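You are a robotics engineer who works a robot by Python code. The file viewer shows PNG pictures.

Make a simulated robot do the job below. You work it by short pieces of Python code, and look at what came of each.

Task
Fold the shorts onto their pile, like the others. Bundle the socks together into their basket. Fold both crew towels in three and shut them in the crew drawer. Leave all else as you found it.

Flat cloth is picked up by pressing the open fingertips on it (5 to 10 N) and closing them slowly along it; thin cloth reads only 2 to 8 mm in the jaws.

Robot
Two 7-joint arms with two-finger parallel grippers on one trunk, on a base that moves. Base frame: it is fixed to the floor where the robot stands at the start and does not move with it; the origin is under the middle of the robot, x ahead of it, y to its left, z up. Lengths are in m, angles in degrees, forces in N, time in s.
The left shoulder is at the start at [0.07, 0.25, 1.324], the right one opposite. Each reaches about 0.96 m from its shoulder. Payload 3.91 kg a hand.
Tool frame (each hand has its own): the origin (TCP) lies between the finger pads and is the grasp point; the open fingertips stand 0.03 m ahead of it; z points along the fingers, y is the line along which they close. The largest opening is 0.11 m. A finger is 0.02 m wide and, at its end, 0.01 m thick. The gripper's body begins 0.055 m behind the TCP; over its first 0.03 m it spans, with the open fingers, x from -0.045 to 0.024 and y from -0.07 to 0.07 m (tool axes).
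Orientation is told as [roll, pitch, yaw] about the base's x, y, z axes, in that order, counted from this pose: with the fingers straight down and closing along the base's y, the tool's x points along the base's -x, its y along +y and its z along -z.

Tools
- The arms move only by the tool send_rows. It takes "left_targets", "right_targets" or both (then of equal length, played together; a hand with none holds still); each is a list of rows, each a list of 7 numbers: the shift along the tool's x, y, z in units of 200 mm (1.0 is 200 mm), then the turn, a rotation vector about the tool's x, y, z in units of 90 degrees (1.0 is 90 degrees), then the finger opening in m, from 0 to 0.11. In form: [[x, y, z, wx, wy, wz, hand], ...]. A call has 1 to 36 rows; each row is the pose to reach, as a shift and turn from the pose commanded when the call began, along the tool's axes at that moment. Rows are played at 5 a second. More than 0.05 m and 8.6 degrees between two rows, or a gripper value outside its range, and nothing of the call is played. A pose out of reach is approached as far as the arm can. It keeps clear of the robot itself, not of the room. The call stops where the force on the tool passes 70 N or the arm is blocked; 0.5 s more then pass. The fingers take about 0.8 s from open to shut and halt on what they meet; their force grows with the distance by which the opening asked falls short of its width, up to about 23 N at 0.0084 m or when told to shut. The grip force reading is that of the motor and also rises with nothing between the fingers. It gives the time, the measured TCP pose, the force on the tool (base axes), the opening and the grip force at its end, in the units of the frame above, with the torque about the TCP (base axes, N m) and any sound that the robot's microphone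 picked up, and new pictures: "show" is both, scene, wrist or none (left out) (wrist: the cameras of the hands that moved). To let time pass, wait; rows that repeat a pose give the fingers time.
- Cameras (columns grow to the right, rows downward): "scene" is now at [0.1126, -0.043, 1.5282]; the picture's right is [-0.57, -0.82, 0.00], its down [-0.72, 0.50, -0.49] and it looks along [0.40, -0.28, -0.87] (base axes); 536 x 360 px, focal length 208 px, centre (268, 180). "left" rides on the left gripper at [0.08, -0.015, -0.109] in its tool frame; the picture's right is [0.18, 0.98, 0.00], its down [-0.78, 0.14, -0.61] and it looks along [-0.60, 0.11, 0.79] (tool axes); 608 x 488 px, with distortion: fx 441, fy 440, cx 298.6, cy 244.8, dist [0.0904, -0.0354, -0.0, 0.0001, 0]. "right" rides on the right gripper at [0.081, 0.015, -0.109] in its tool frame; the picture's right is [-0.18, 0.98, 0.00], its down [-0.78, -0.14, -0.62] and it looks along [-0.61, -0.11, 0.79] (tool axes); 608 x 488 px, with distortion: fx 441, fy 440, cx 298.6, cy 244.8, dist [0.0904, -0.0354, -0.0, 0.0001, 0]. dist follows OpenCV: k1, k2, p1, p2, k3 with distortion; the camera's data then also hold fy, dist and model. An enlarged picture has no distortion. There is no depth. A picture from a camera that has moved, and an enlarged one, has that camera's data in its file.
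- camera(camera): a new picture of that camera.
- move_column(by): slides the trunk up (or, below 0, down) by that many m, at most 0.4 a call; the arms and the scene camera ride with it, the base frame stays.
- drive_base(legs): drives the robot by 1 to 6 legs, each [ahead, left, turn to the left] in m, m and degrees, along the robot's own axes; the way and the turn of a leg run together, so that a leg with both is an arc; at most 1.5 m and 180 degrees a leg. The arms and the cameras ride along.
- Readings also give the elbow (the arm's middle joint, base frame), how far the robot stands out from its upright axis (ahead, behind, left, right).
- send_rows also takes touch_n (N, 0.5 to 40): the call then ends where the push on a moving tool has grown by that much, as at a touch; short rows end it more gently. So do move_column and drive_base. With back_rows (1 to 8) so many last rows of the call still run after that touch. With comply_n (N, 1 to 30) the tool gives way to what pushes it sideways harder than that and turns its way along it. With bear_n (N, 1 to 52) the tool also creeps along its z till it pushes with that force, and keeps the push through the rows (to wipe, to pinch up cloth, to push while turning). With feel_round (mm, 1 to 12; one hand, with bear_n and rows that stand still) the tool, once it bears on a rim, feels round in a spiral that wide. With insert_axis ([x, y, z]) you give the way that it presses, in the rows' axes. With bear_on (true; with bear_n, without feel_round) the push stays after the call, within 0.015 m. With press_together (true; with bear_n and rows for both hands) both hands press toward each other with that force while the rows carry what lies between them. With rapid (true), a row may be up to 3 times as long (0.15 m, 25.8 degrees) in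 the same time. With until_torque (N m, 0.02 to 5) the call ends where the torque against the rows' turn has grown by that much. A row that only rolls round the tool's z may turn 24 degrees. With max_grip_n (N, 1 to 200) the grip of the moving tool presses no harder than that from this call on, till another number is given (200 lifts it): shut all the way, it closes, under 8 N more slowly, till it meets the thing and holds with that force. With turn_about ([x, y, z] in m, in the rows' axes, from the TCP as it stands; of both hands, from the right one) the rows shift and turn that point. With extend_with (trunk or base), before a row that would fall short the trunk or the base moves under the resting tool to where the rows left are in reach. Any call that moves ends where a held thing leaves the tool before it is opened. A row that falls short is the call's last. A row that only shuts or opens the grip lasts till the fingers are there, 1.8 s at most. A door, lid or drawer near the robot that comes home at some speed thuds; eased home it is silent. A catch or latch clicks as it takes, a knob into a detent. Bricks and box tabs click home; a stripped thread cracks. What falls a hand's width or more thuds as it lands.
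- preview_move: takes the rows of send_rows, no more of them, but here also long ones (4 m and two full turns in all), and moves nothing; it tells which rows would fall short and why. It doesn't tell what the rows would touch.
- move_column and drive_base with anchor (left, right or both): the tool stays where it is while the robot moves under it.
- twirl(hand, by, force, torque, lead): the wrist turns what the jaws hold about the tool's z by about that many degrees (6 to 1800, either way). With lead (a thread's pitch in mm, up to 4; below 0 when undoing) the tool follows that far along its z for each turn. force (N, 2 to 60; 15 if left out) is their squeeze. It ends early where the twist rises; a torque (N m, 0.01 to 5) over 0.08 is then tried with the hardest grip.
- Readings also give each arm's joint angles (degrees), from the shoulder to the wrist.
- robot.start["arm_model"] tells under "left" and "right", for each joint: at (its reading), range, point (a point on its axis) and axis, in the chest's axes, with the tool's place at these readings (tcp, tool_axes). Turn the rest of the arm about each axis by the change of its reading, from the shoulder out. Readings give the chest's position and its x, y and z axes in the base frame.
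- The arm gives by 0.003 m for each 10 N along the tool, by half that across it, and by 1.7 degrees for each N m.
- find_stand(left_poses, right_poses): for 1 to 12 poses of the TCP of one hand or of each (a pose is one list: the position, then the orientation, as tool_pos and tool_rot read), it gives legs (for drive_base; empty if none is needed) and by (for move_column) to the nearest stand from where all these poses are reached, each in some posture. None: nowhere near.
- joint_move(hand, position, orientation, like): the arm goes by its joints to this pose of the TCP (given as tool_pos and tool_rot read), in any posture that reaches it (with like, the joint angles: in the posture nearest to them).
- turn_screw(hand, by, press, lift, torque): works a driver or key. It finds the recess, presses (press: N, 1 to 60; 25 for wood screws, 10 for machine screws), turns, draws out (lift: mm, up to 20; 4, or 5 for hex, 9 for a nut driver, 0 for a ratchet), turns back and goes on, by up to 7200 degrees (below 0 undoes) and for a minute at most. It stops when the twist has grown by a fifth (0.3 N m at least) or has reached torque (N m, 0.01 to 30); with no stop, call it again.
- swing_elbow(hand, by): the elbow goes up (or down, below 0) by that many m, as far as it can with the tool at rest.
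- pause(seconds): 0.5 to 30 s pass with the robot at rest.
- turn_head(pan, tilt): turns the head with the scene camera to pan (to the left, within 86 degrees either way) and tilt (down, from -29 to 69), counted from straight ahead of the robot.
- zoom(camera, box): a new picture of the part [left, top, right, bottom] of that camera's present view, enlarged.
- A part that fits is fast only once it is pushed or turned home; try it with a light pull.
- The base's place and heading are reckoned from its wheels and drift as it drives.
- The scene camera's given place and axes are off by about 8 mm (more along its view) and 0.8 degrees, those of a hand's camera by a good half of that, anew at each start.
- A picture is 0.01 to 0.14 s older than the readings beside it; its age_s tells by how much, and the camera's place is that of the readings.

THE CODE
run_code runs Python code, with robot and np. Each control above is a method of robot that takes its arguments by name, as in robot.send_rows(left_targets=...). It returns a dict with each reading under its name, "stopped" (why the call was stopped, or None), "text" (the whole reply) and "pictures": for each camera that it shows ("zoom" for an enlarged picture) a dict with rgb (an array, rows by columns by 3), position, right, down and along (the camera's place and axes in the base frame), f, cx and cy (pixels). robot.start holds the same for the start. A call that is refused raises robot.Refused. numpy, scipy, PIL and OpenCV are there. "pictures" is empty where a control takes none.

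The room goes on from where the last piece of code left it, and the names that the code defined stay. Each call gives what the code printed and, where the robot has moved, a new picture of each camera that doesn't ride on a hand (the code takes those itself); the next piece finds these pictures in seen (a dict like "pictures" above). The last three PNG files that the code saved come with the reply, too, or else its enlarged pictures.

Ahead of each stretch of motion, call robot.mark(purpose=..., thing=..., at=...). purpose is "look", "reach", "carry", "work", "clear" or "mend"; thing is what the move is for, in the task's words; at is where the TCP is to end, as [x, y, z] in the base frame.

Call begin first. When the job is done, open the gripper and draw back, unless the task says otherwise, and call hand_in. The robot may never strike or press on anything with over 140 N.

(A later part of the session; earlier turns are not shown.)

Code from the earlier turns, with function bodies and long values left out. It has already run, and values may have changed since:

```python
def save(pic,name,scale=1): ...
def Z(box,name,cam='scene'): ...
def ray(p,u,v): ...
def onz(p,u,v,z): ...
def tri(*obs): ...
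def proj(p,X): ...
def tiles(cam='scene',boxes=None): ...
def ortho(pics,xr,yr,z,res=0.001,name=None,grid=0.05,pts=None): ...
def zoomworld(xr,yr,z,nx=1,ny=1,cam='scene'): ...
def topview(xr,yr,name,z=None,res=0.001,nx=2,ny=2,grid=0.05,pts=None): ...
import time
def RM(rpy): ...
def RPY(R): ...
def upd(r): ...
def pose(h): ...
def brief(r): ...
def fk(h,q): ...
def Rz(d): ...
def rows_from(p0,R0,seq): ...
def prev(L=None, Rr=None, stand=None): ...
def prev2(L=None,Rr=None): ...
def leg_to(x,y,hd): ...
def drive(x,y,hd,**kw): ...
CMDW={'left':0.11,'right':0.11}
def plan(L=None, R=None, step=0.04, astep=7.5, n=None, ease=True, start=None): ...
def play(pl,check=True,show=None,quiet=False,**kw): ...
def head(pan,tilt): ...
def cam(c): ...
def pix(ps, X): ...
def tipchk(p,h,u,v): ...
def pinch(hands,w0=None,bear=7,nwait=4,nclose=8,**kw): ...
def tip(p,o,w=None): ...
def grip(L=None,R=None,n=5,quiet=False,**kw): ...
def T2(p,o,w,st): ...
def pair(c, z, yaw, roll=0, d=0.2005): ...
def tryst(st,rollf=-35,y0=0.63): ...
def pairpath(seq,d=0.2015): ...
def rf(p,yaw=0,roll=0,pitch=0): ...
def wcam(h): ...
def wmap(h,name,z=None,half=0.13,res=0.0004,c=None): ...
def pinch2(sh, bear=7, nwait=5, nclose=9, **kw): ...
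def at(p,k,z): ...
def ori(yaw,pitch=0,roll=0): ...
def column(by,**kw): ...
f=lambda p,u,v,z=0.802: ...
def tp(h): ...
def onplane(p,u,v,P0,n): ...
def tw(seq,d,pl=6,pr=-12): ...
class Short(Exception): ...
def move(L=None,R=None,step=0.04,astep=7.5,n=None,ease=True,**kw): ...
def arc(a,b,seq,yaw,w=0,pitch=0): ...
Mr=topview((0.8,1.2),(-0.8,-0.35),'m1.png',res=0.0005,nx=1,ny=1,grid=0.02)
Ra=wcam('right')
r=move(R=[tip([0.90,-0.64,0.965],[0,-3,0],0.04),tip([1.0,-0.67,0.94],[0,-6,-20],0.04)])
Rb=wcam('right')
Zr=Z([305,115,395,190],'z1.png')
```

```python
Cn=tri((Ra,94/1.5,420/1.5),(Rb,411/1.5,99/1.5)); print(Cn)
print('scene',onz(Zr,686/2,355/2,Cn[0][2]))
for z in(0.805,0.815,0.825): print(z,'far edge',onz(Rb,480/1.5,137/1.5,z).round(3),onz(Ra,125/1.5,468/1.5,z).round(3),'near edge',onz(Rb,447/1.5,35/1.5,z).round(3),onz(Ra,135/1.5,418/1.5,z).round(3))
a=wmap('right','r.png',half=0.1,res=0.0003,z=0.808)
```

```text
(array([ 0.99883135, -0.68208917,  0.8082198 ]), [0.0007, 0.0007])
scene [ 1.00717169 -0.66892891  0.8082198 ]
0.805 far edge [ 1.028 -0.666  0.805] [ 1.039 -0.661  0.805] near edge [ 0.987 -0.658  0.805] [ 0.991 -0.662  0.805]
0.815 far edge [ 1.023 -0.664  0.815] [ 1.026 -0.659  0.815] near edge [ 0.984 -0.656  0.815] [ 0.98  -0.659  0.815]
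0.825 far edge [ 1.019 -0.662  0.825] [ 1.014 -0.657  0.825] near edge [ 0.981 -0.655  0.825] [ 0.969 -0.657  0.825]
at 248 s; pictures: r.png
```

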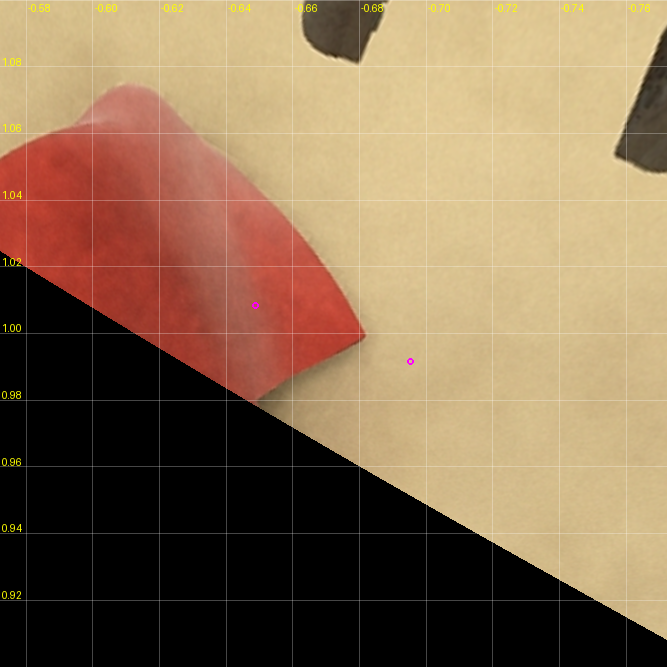

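```python
robot.mark(purpose='reach',thing='crew towel (red)',at=[1.003,-0.667,0.832])
o=[2,-5,-14.5]
r=move(R=[tip([1.003,-0.668,0.85],o,0.042),tip([1.003,-0.667,0.807],o,0.042)],step=0.02)
save(cam('right'),'a.png')
r=pinch2({'right':1},bear=6,nwait=4,nclose=8)
save(cam('right'),'r.png',1.5)
```

```text
t 250.4 stopped: None
  left [0.5566, -0.024, 0.9993] [-0.4, 0.1, 34.9] F [-0.1, 0.3, -0.2] w 0.0403 g 0.1 el [0.2552, 0.182, 1.1079] q [39.4, 55.4, -43.5, 120.8, 67.9, -103.7, 72.6]
  right [1.0013, -0.6661, 0.8368] [2.2, -4.8, -14.7] F [0.1, 0.5, 0.7] w 0.0423 g 0.2 el [0.6471, -0.7798, 1.1511] q [66.9, 33.8, -83.7, 41.4, 81.0, -65.8, 36.5]
  # right joints allow a turn about the tool's z of: [130.0, -200.0]
t 258.3 stopped: None
  left [0.5562, -0.0238, 0.9994] [-0.4, 0.1, 34.9] F [0.1, 0.4, 0.0] w 0.0403 g 0.0 el [0.2552, 0.182, 1.1079] q [39.5, 55.3, -43.5, 120.7, 67.9, -103.7, 72.6]
  right [1.0064, -0.6493, 0.8335] [2.4, -5.0, -14.8] F [0.0, -0.6, 6.1] w 0.0056 g 3.4 el [0.6519, -0.7619, 1.147] q [66.8, 31.1, -83.1, 38.4, 80.6, -65.6, 36.3]
  # right joints allow a turn about the tool's z of: [130.0, -200.0]
at 258 s; pictures: scene, a.png, r.png
```

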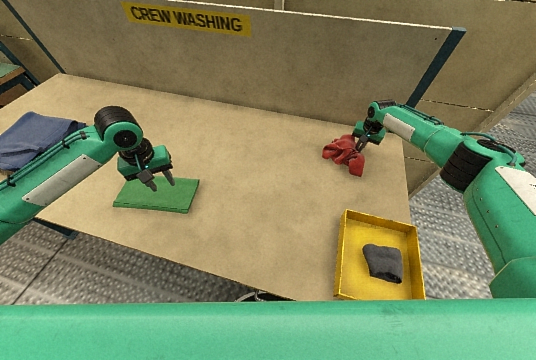

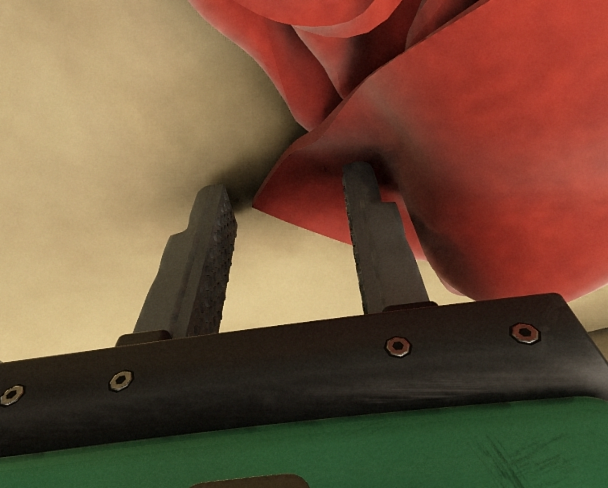

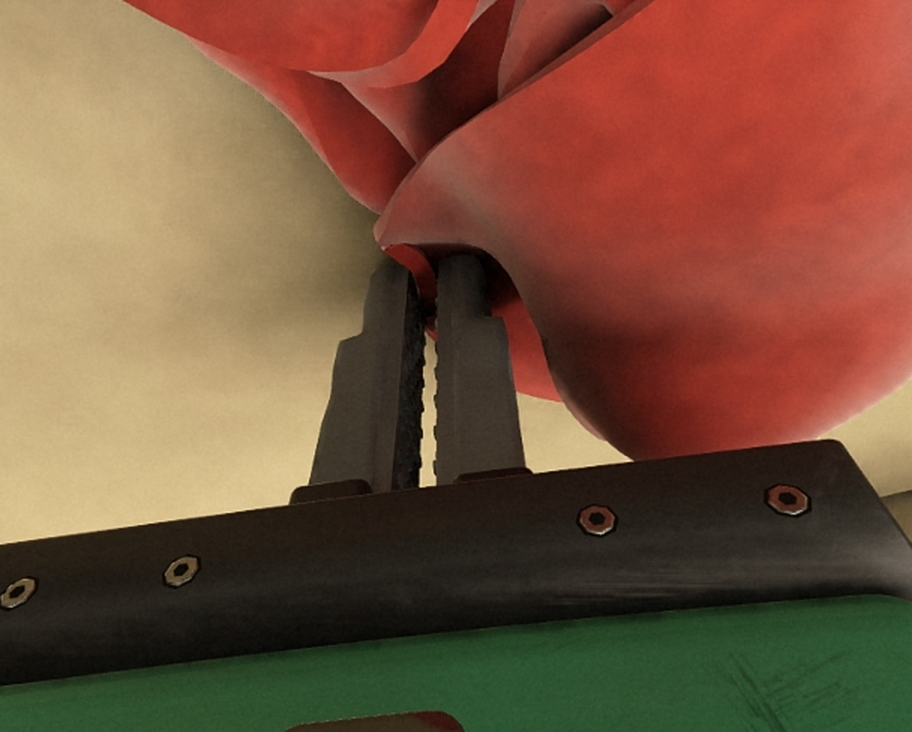

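```python
robot.mark(purpose='work',thing='crew towel (red)',at=[0.80,-0.42,1.38])
r=move(R=[tip([0.995,-0.64,0.88],[0,-5,-12],0),tip([0.93,-0.57,1.05],[0,-10,0],0),tip([0.84,-0.46,1.17],[0,-15,14],0)],step=0.028)
r=column(0.18)
Rc=wcam('right');save(Rc,'r.png');Sc=cam('scene');Zr=Z([250,20,440,200],'z1.png'); save(Zr,'z1.png',2)
```

```text
t 262.3 stopped: None
  left [0.5566, -0.0237, 0.9992] [-0.4, 0.1, 34.9] F [-0.1, 0.4, -0.1] w 0.0403 g 0.1 el [0.2552, 0.182, 1.1079] q [39.5, 55.3, -43.5, 120.8, 68.0, -103.8, 72.6]
  right [0.8309, -0.4612, 1.197] [-0.1, -14.9, 14.2] F [-0.2, 0.6, -0.3] w 0.0028 g 23.7 el [0.6569, -0.8149, 1.302] q [92.7, 40.1, -78.7, 99.4, 81.1, -94.6, 57.5]
  # right joints allow a turn about the tool's z of: [110.0, -230.0]
column [0.1693, -0.4263, 1.4637] None
at 265 s; pictures: scene, r.png, z1.png
```

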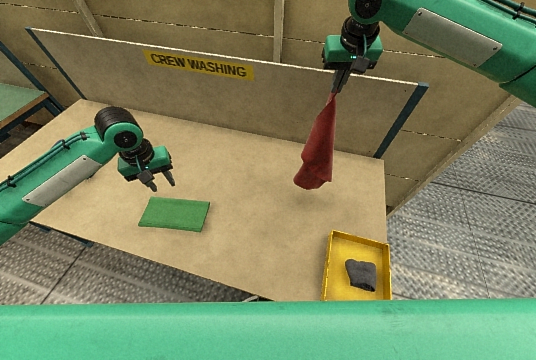

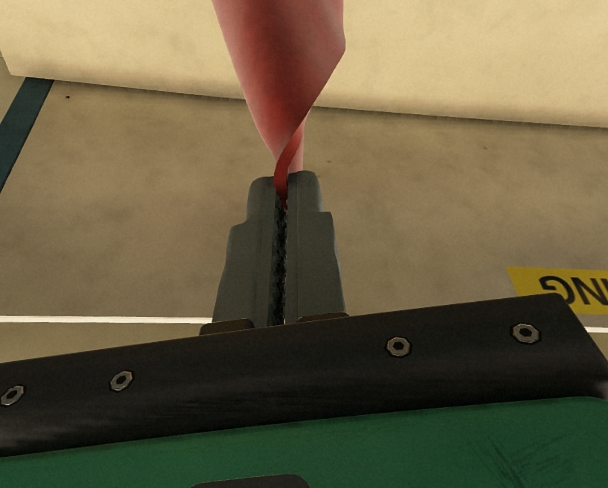

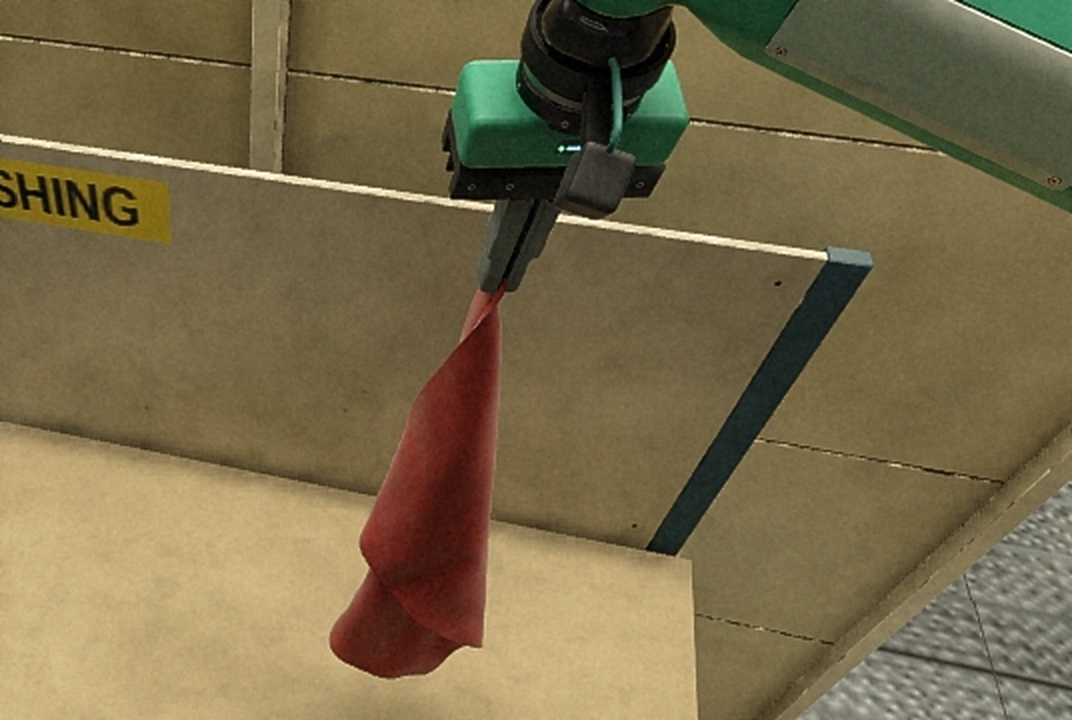

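```python
robot.mark(purpose='reach',thing='crew towel (red)',at=[0.78,-0.24,1.13])
r=move(L=[tip([0.68,-0.10,1.13],[0,32,75],0.05),tip([0.79,-0.27,1.11],[0,72,104],0.06)],step=0.035)
Lc=wcam('left');save(Lc,'l.png',1.5);Zr=Z([270,70,380,200],'z1.png'); save(Zr,'z1.png',2)
```

```text
t 268.9 stopped: None
  left [0.7829, -0.243, 1.12] [0.5, 72.0, 104.7] F [0.2, 1.2, -0.9] w 0.0602 g 0.1 el [0.3692, -0.0143, 1.1501] q [33.4, 16.6, -30.7, 75.0, 96.9, -69.7, 105.6]
  right [0.8315, -0.4618, 1.3762] [-0.1, -14.9, 14.2] F [-0.4, 0.6, -0.3] w 0.0028 g 23.0 el [0.657, -0.8159, 1.4829] q [93.0, 40.2, -79.2, 99.6, 81.3, -94.3, 57.7]
  # left joints allow a turn about the tool's z of: [270.0, -70.0]
at 269 s; pictures: scene, l.png, z1.png
```

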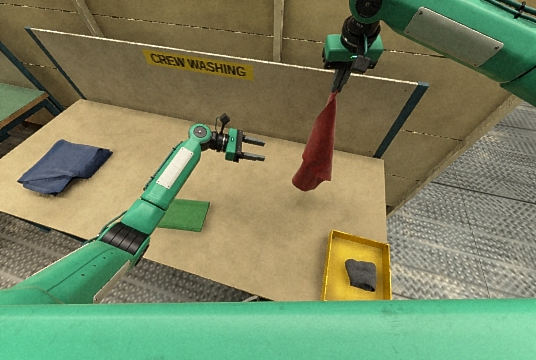

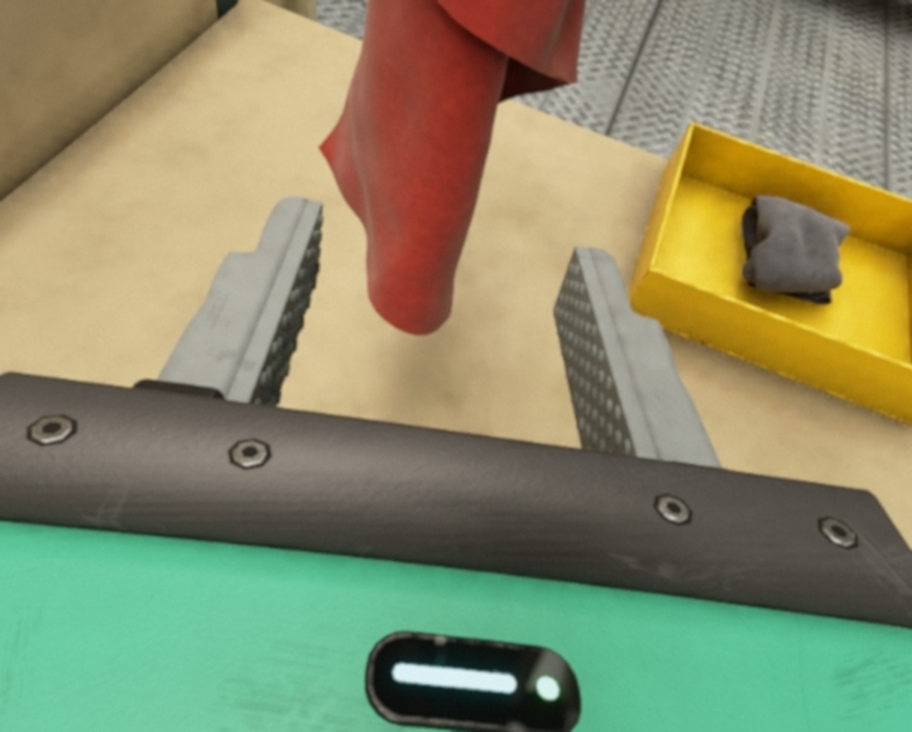

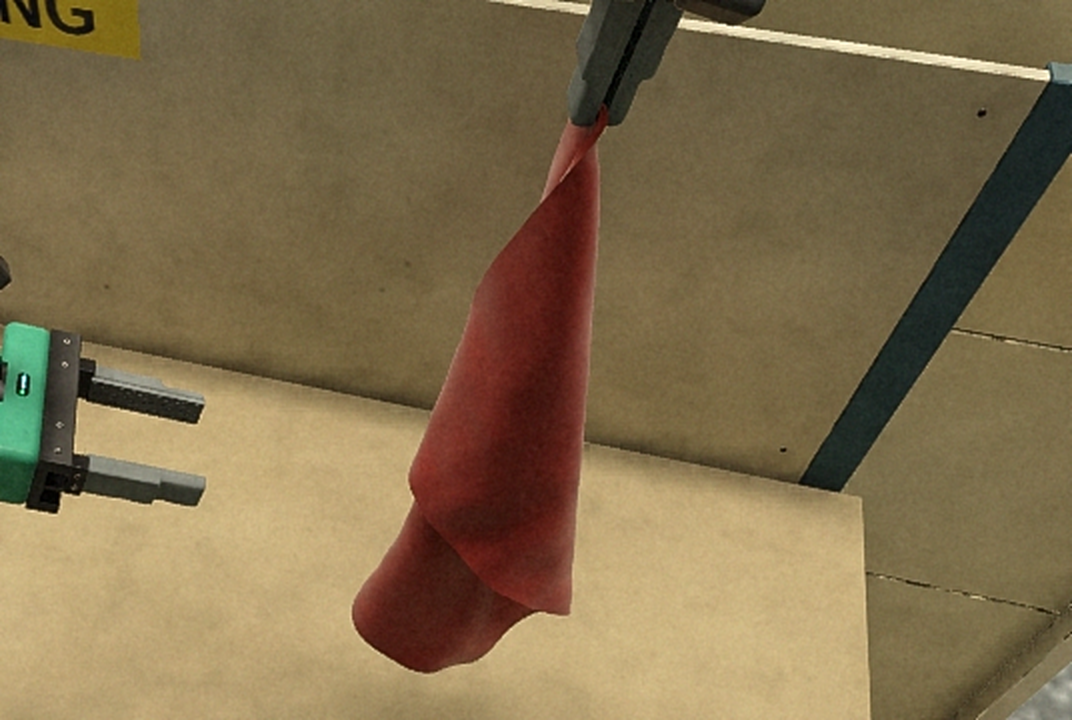

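```python
for q in[(440,0),(577,80),(320,148)]: print(q,onplane(Lc,q[0]/1.5,q[1]/1.5,np.array([0.83,-0.44,1]),np.array([0,1.,0])).round(3))
print(tri((Lc,577/1.5,80/1.5),(Zr,570/2,612/2)))
r=move(L=[tip([0.795,-0.29,1.125],[0,92,104],0.06)],step=0.02)
Ld=wcam('left');save(Ld,'l.png',1.5);Zr=Z([270,70,380,200],'z1.png'); save(Zr,'z1.png',2)
```

```text
(440, 0) [ 0.839 -0.44   1.08 ]
(577, 80) [ 0.773 -0.44   1.067]
(320, 148) [ 0.893 -0.44   0.983]
(array([ 0.77785533, -0.51970836,  1.0271815 ]), [0.0072, 0.0072])
t 273.4 stopped: None
  left [0.787, -0.2602, 1.1238] [-170.6, 88.3, -66.8] F [0.4, 1.9, -1.5] w 0.0602 g 0.0 el [0.3668, -0.0628, 1.129] q [29.9, 9.2, -22.8, 66.5, 110.0, -73.1, 90.8]
  right [0.8316, -0.4622, 1.3761] [-0.1, -14.9, 14.2] F [-0.3, 0.5, -0.4] w 0.0028 g 22.9 el [0.657, -0.8159, 1.4829] q [93.0, 40.2, -79.2, 99.6, 81.3, -94.3, 57.7]
  # left joints allow a turn about the tool's z of: [260.0, -100.0]
at 274 s; pictures: scene, l.png, z1.png
```

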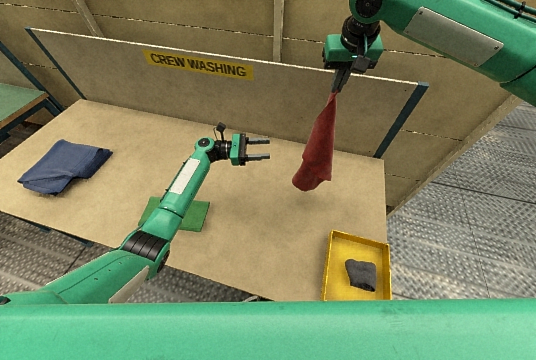

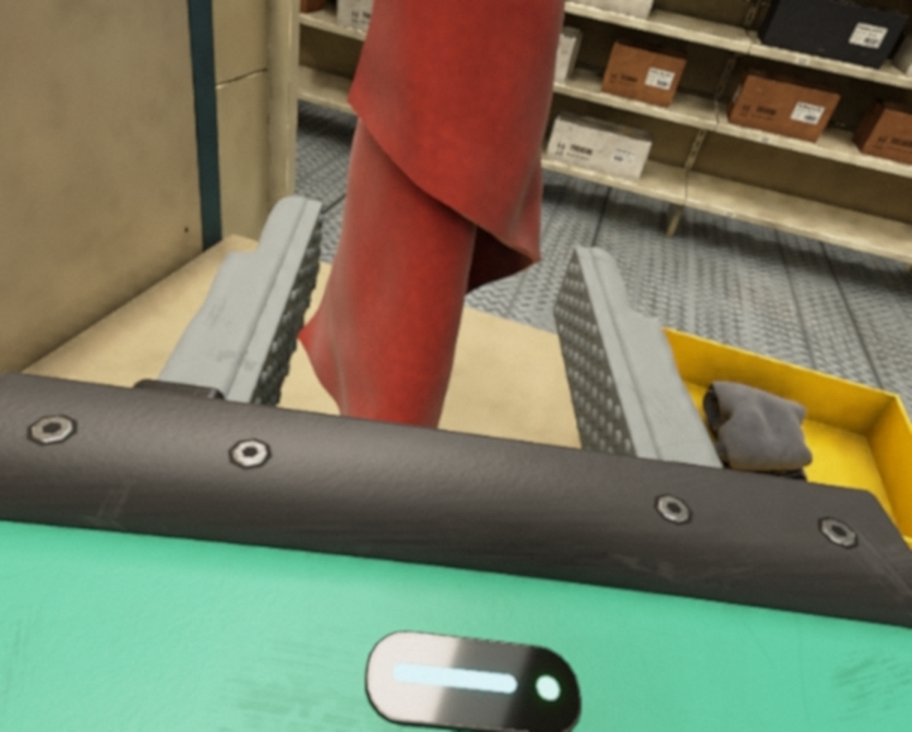

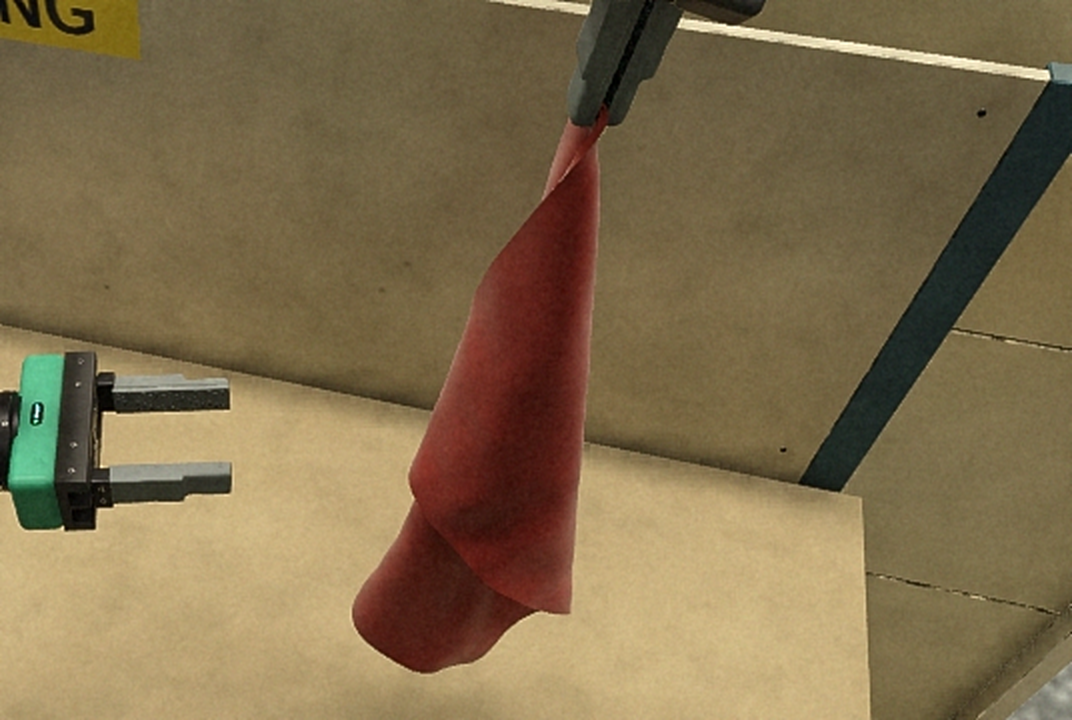

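```python
robot.mark(purpose='work',thing='crew towel (red)',at=[0.82,-0.47,1.38])
r=move(R=[tip([0.83,-0.465,1.35],[-6,-10,70],0),tip([0.82,-0.47,1.35],[-10,-5,125],0)],step=0.02,astep=7)
time.sleep(1.5)
Le=wcam('left');save(Le,'l.png',1.5);Zr=Z([270,70,380,200],'z1.png'); save(Zr,'z1.png',2)
```

```text
t 278.3 stopped: None
  left [0.7876, -0.2606, 1.1239] [-170.9, 88.3, -67.1] F [0.3, 1.8, -1.5] w 0.0602 g 0.0 el [0.3671, -0.0611, 1.1309] q [30.1, 9.5, -23.6, 66.2, 110.8, -72.7, 90.4]
  right [0.8164, -0.4755, 1.3808] [-9.8, -5.1, 124.8] F [-0.1, 0.5, -0.3] w 0.0028 g 22.7 el [0.6471, -0.8371, 1.4789] q [91.9, 43.5, -76.8, 98.6, 91.9, -93.1, -55.3]
  # right joints allow a turn about the tool's z of: [230.0, -110.0]
at 280 s; pictures: scene, l.png, z1.png
```

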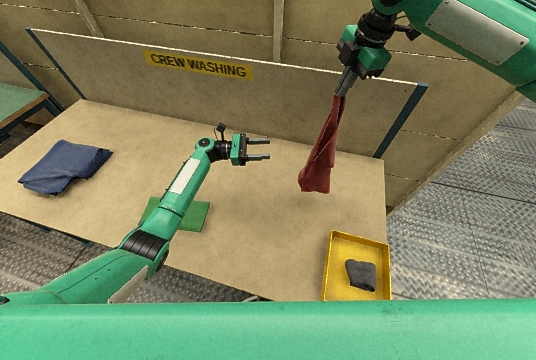

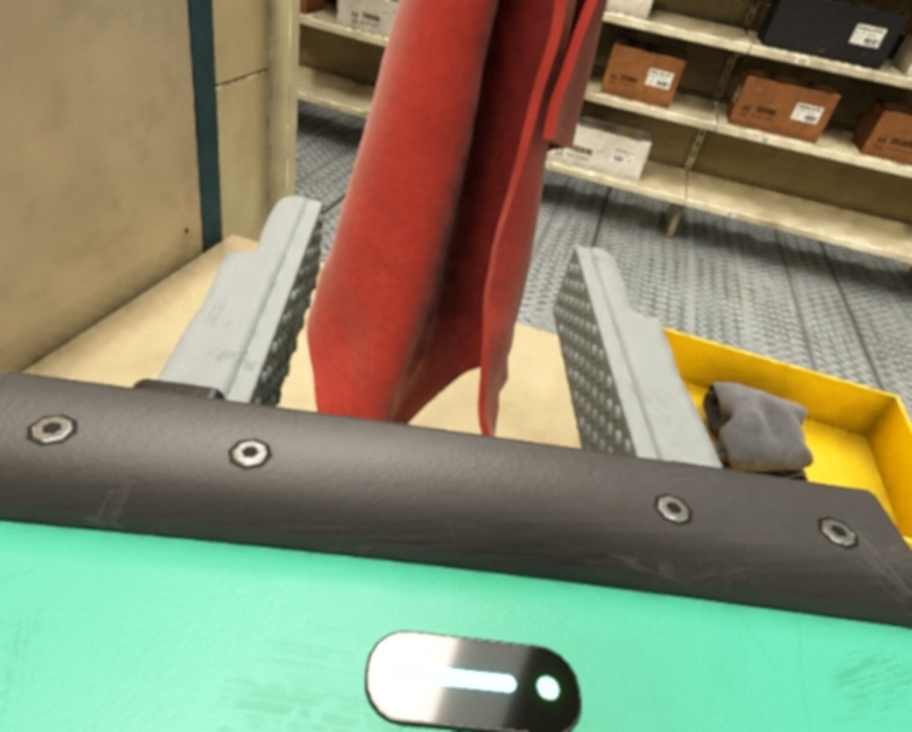

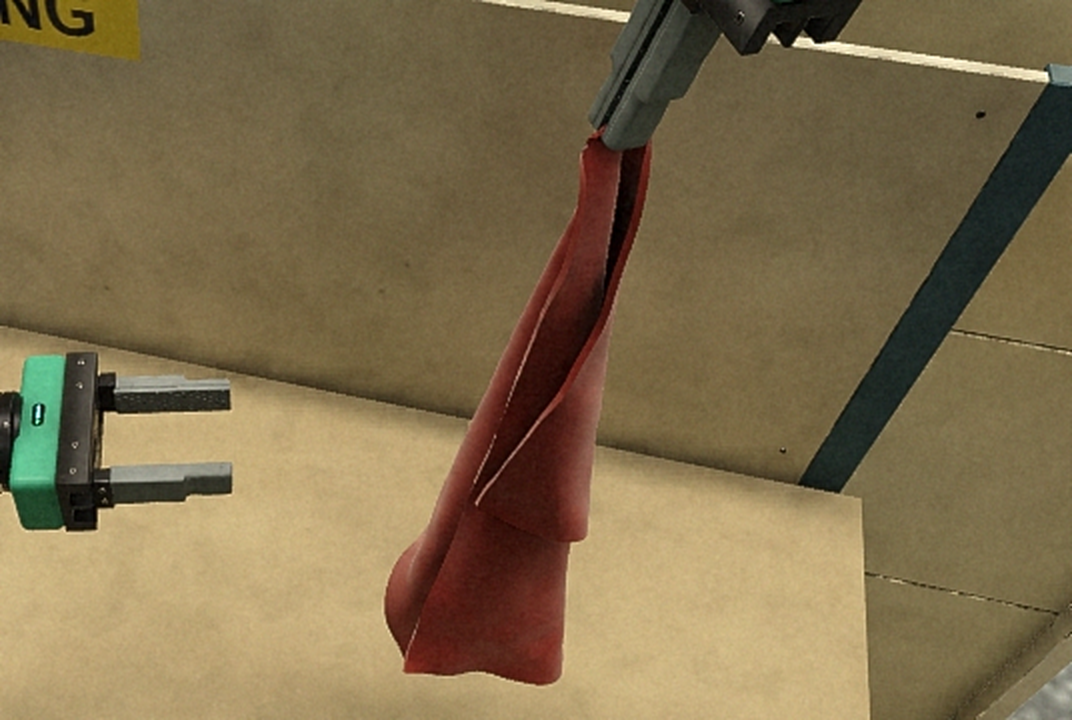

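```python
c1=tri((Le,544/1.5,140/1.5),(Zr,477/2,505/2)); print(c1)
print('scene check tips',tp('left'),[np.round(np.array(proj(Zr,tp('left')+pose('left')[1][:,1]*s*0.035))*2) for s in(-1,1)],np.round(np.array(proj(Zr,tp('right')))*2))
print('long corner',tri((Le,487/1.5,436/1.5),(Zr,405/2,670/2)))
c=c1[0]
robot.mark(purpose='reach',thing='crew towel (red)',at=[float(x) for x in c+[0,0.03,0.01]])
r=move(L=[tip(c+[0.0,0.075,0.012],[0,88,90],0.045)],step=0.02)
Lf=wcam('left');save(Lf,'l.png',1.5);Zr2=Z([280,110,350,195],'z1.png'); save(Zr2,'z1.png',2)
```

```text
(array([ 0.78593184, -0.44317228,  1.11685761]), [0.0018, 0.0018])
scene check tips [ 0.79475093 -0.28972202  1.12477879] [array([241., 407.]), array([242., 488.])] [631. 148.]
long corner (array([ 0.76852872, -0.42598405,  0.95298427]), [0.0059, 0.0059])
t 281.8 stopped: None
  left [0.786, -0.338, 1.1302] [5.2, 88.3, 95.2] F [0.2, 1.7, -1.7] w 0.0451 g 0.0 el [0.415, -0.0929, 1.154] q [36.8, 3.8, -30.3, 59.0, 108.6, -80.3, 90.7]
  right [0.8167, -0.4755, 1.3807] [-9.8, -5.1, 125.2] F [-0.1, 0.5, -0.3] w 0.0028 g 23.2 el [0.648, -0.8361, 1.4782] q [91.8, 43.4, -76.7, 98.4, 92.0, -93.1, -55.7]
  # left joints allow a turn about the tool's z of: [260.0, -80.0]
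at 282 s; pictures: scene, l.png, z1.png
```

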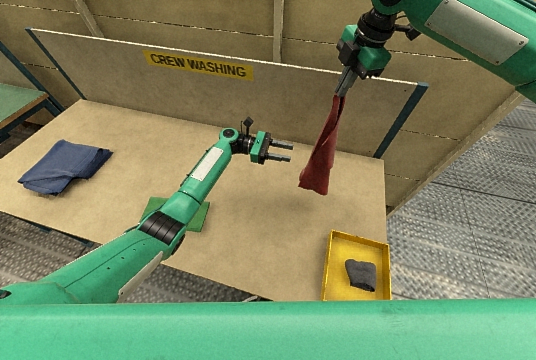

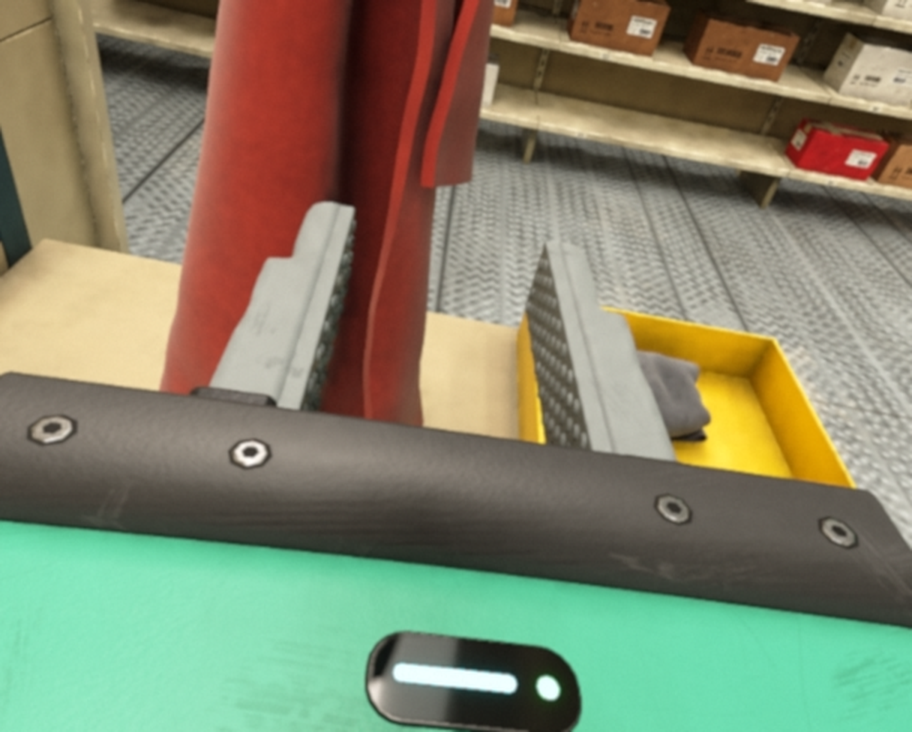

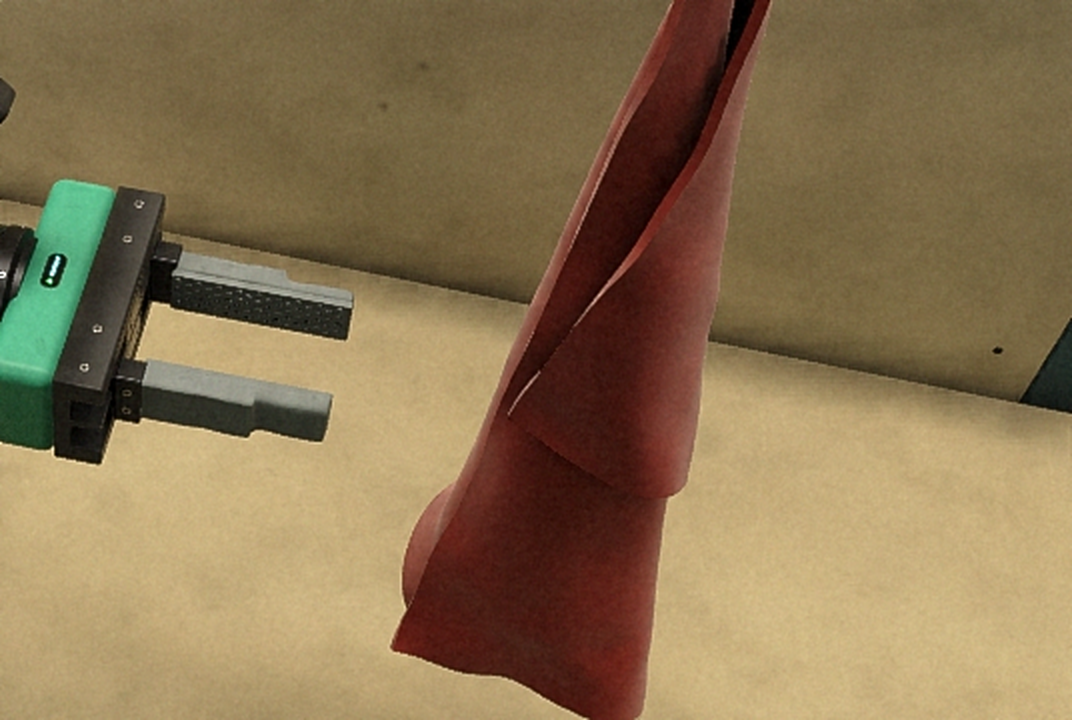

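```python
time.sleep(3.0)
Lf=wcam('left');save(Lf,'l.png',1.5);Zr2=Z([280,110,350,195],'z1.png'); save(Zr2,'z1.png',2)
time.sleep(0.3)
Lf2=wcam('left'); print(np.abs(Lf2['rgb'].astype(int)-Lf['rgb'].astype(int))[:200,150:350].mean())
print('tips in scene',[np.round(np.array(proj(Zr2,tp('left')+pose('left')[1][:,1]*s*0.0275))*2) for s in(-1,1)])
```

```text
10.458658333333334
tips in scene [array([361., 338.]), array([339., 435.])]
at 283 s; pictures: l.png, z1.png
```

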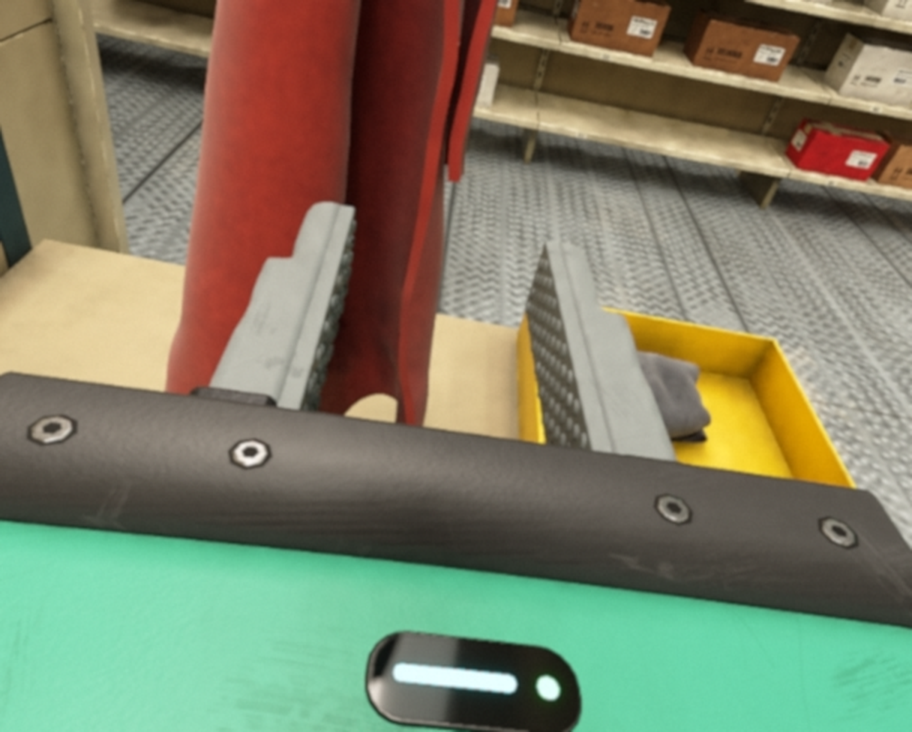

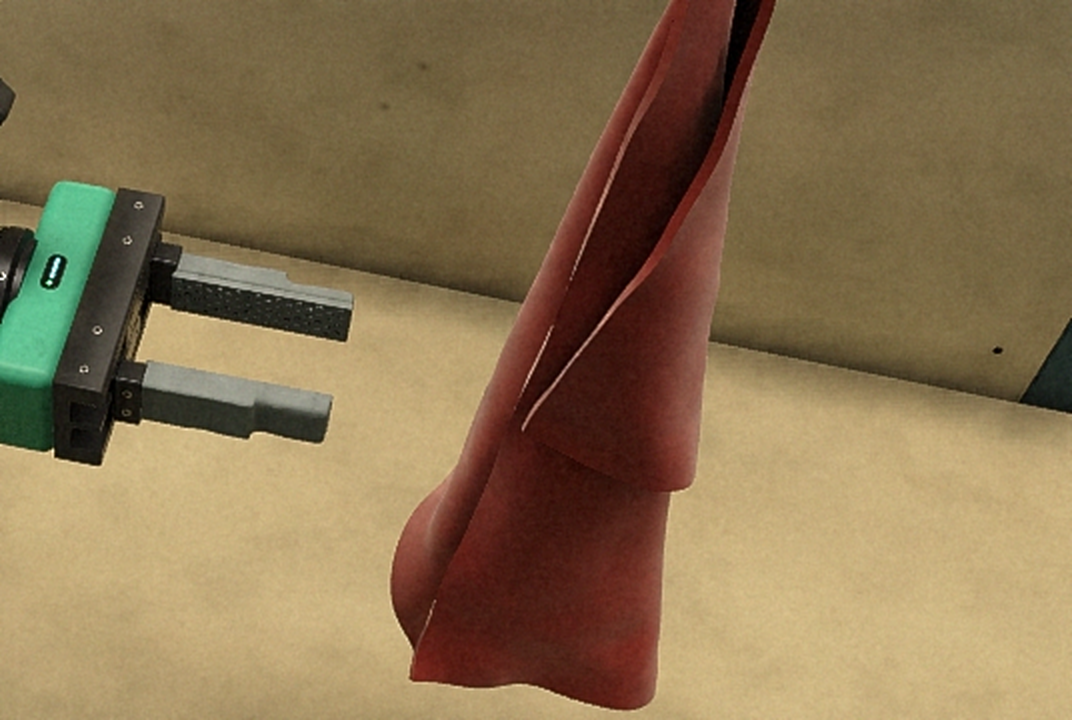

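```python
c=tri((Lf,452/1.5,180/1.5),(Zr2,(524+10)/2,(430+20)/2)); print(c)
c=c[0]+np.array([0.002,0.001,0])
o=[0,88,90]
r=move(L=[tip(c+[-0.038,0.035,-0.038],o,0.035),tip(c+[-0.04,-0.018,-0.038],o,0.035),tip(c+[-0.008,-0.02,-0.038],o,0.035)],step=0.012)
time.sleep(1.5)
Lf=wcam('left');save(Lf,'l.png',1.5);Zr2=Z([280,110,350,195],'z1.png'); save(Zr2,'z1.png',2)
```

```text
(array([ 0.7809595 , -0.44639377,  1.11626589]), [0.0002, 0.0002])
t 286.3 stopped: None
  left [0.7746, -0.4358, 1.079] [-3.5, 88.2, 86.5] F [0.0, 1.6, -1.4] w 0.0343 g 0.1 el [0.416, -0.1519, 1.1449] q [34.7, -4.3, -34.0, 52.2, 105.3, -74.2, 84.0]
  right [0.8166, -0.4755, 1.3807] [-9.8, -5.1, 125.2] F [-0.2, 0.4, -0.3] w 0.0028 g 22.8 el [0.648, -0.8361, 1.4782] q [91.9, 43.4, -76.7, 98.4, 92.1, -93.2, -55.7]
  # left joints allow a turn about the tool's z of: [250.0, -90.0]
at 288 s; pictures: scene, l.png, z1.png
```

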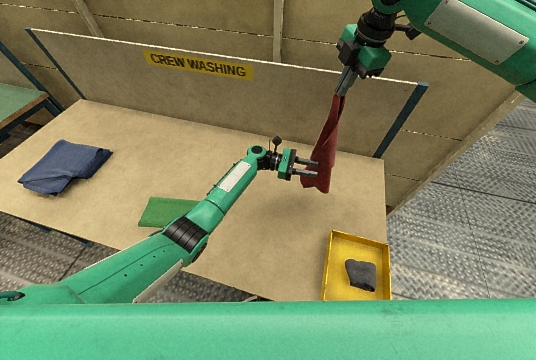

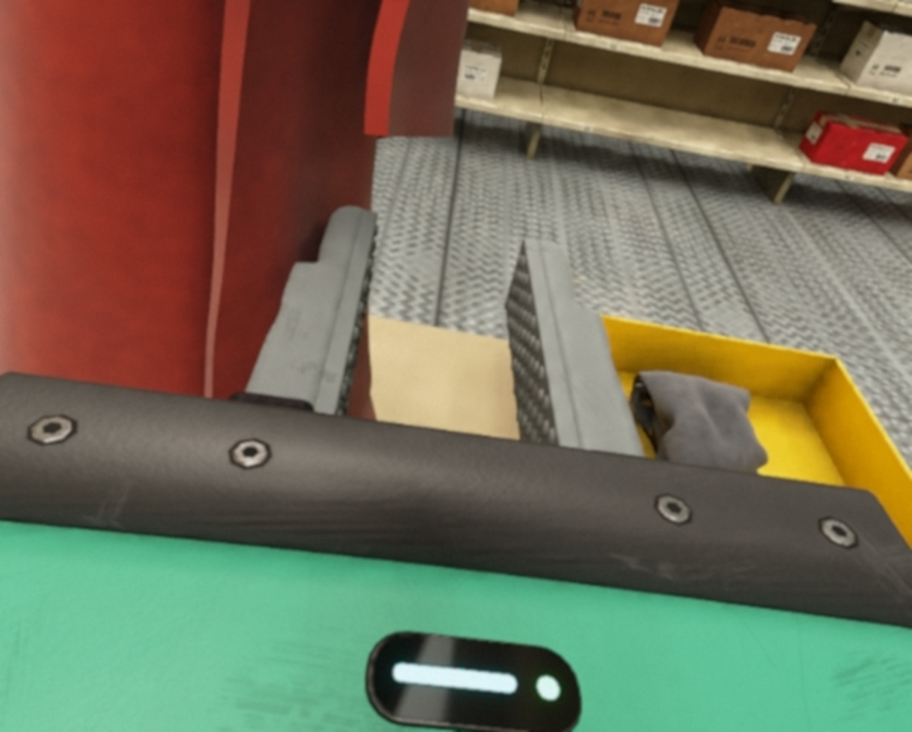

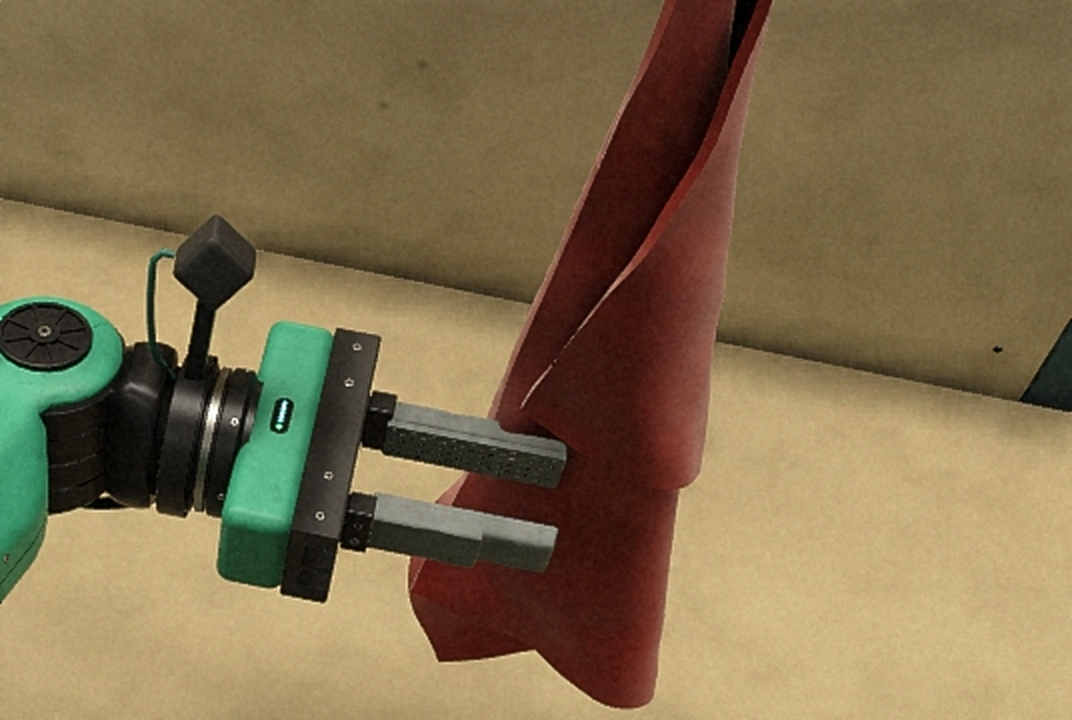

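```python
P,R,w=pose('left'); t=tp('left'); print('tip',t,'far pad x',t[0]+w/2)
print('tips in scene',[np.round(np.array(proj(Zr2,t+R[:,1]*s*(w/2+0.005)))*2) for s in(-1,1)])
print(tri((Lf,376/1.5,135/1.5),(Zr2,(521+10)/2,(409+20)/2)))
for y in(-0.44,-0.447,-0.455): print(y,onplane(Lf,365/1.5,135/1.5,np.array([0,y,0]),np.array([0,1.,0])).round(4))
print('pad top corner by camera',onplane(Lf,376/1.5,211/1.5,t,np.array([0,1.,0])).round(4))
```

```text
tip [ 0.7746009  -0.46578525  1.07805943] far pad x 0.7917509020274636
tips in scene [array([567., 485.]), array([556., 566.])]
(array([ 0.79324917, -0.44447641,  1.11396447]), [0.0003, 0.0003])
-0.44 [ 0.7952 -0.44    1.1156]
-0.447 [ 0.7956 -0.447   1.1129]
-0.455 [ 0.7961 -0.455   1.1097]
pad top corner by camera [ 0.7926 -0.4658  1.0884]
at 288 s; pictures: none, as the robot has not moved
```

```python
o=[0,88,76]
r=move(L=[tip(t+[0.009,0.002,0.006],o,0.035)],step=0.008,astep=4)
time.sleep(1.5)
Lf=wcam('left');save(Lf,'l.png',1.5);Zr2=Z([280,110,350,195],'z1.png'); save(Zr2,'z1.png',2)
```

```text
t 290.4 stopped: None
  left [0.791, -0.4342, 1.0857] [6.4, 87.7, 82.2] F [0.2, 1.5, -1.0] w 0.0343 g 0.0 el [0.4891, -0.1821, 1.2182] q [48.7, -11.0, -35.2, 26.2, 107.3, -91.1, 73.8]
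  right [0.8167, -0.4755, 1.3807] [-9.8, -5.1, 125.2] F [0.0, 0.3, -0.6] w 0.0028 g 22.9 el [0.648, -0.8361, 1.4782] q [91.9, 43.4, -76.7, 98.4, 92.1, -93.2, -55.6]
  # left joints allow a turn about the tool's z of: [240.0, -100.0]
at 292 s; pictures: scene, l.png, z1.png
```

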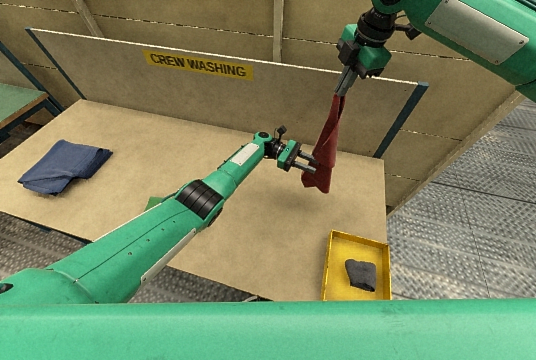

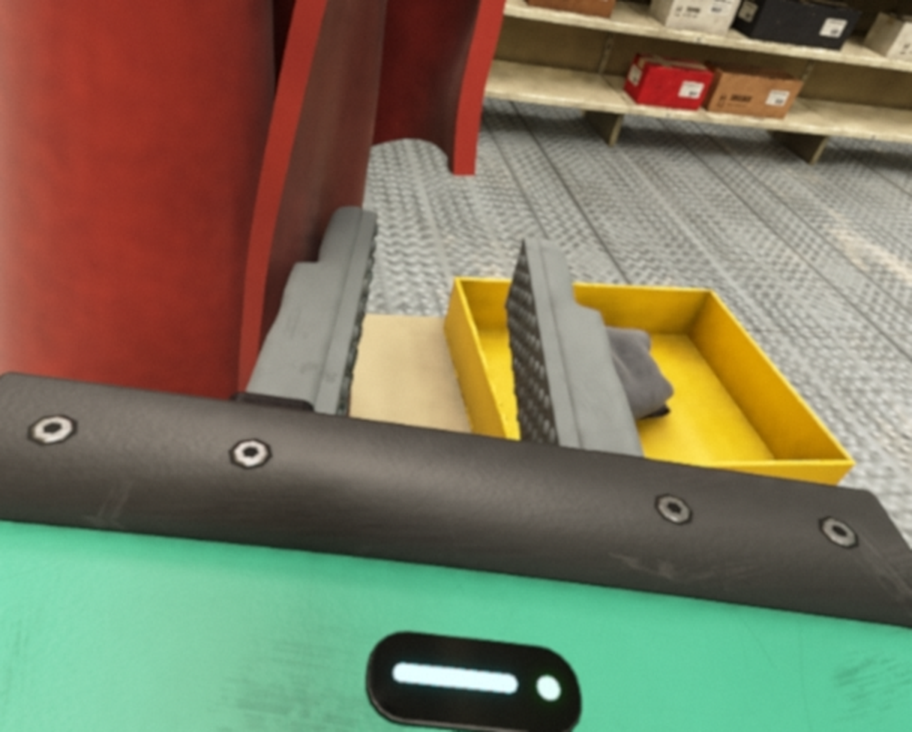

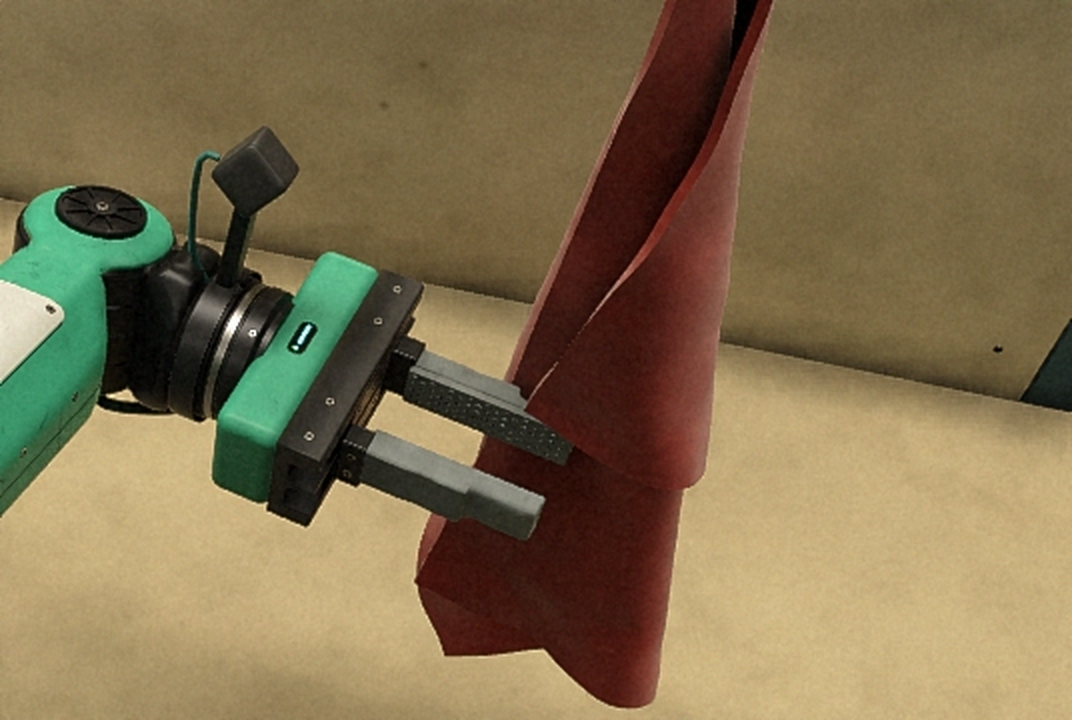

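```python
t=tp('left')
r=move(L=[tip([t[0]+0.001,t[1]-0.001,1.125],o,0.035)],step=0.01,quiet=True)
save(cam('left'),'a.png')
r=upd(robot.send_rows(left_targets=[[0,0,0,0,0,0,0.0]])); CMDW['left']=0; brief(r)
save(cam('left'),'l.png',1.5);Zr2=Z([280,110,350,195],'z1.png'); save(Zr2,'z1.png',2)
```

```text
t 295.1 stopped: None
  left [0.7916, -0.4356, 1.1252] [-6.2, 87.8, 70.0] F [0.0, 1.5, -1.3] w 0.0028 g 22.8 el [0.4771, -0.167, 1.2019] q [46.2, -8.5, -34.4, 38.5, 106.9, -89.2, 82.1]
  right [0.8169, -0.4756, 1.3806] [-9.8, -5.1, 125.2] F [-0.2, 0.4, -0.5] w 0.0028 g 22.9 el [0.648, -0.8361, 1.4782] q [91.9, 43.4, -76.7, 98.4, 92.1, -93.2, -55.6]
  # left joints allow a turn about the tool's z of: [250.0, -90.0]
at 295 s; pictures: scene, a.png, l.png, z1.png
```

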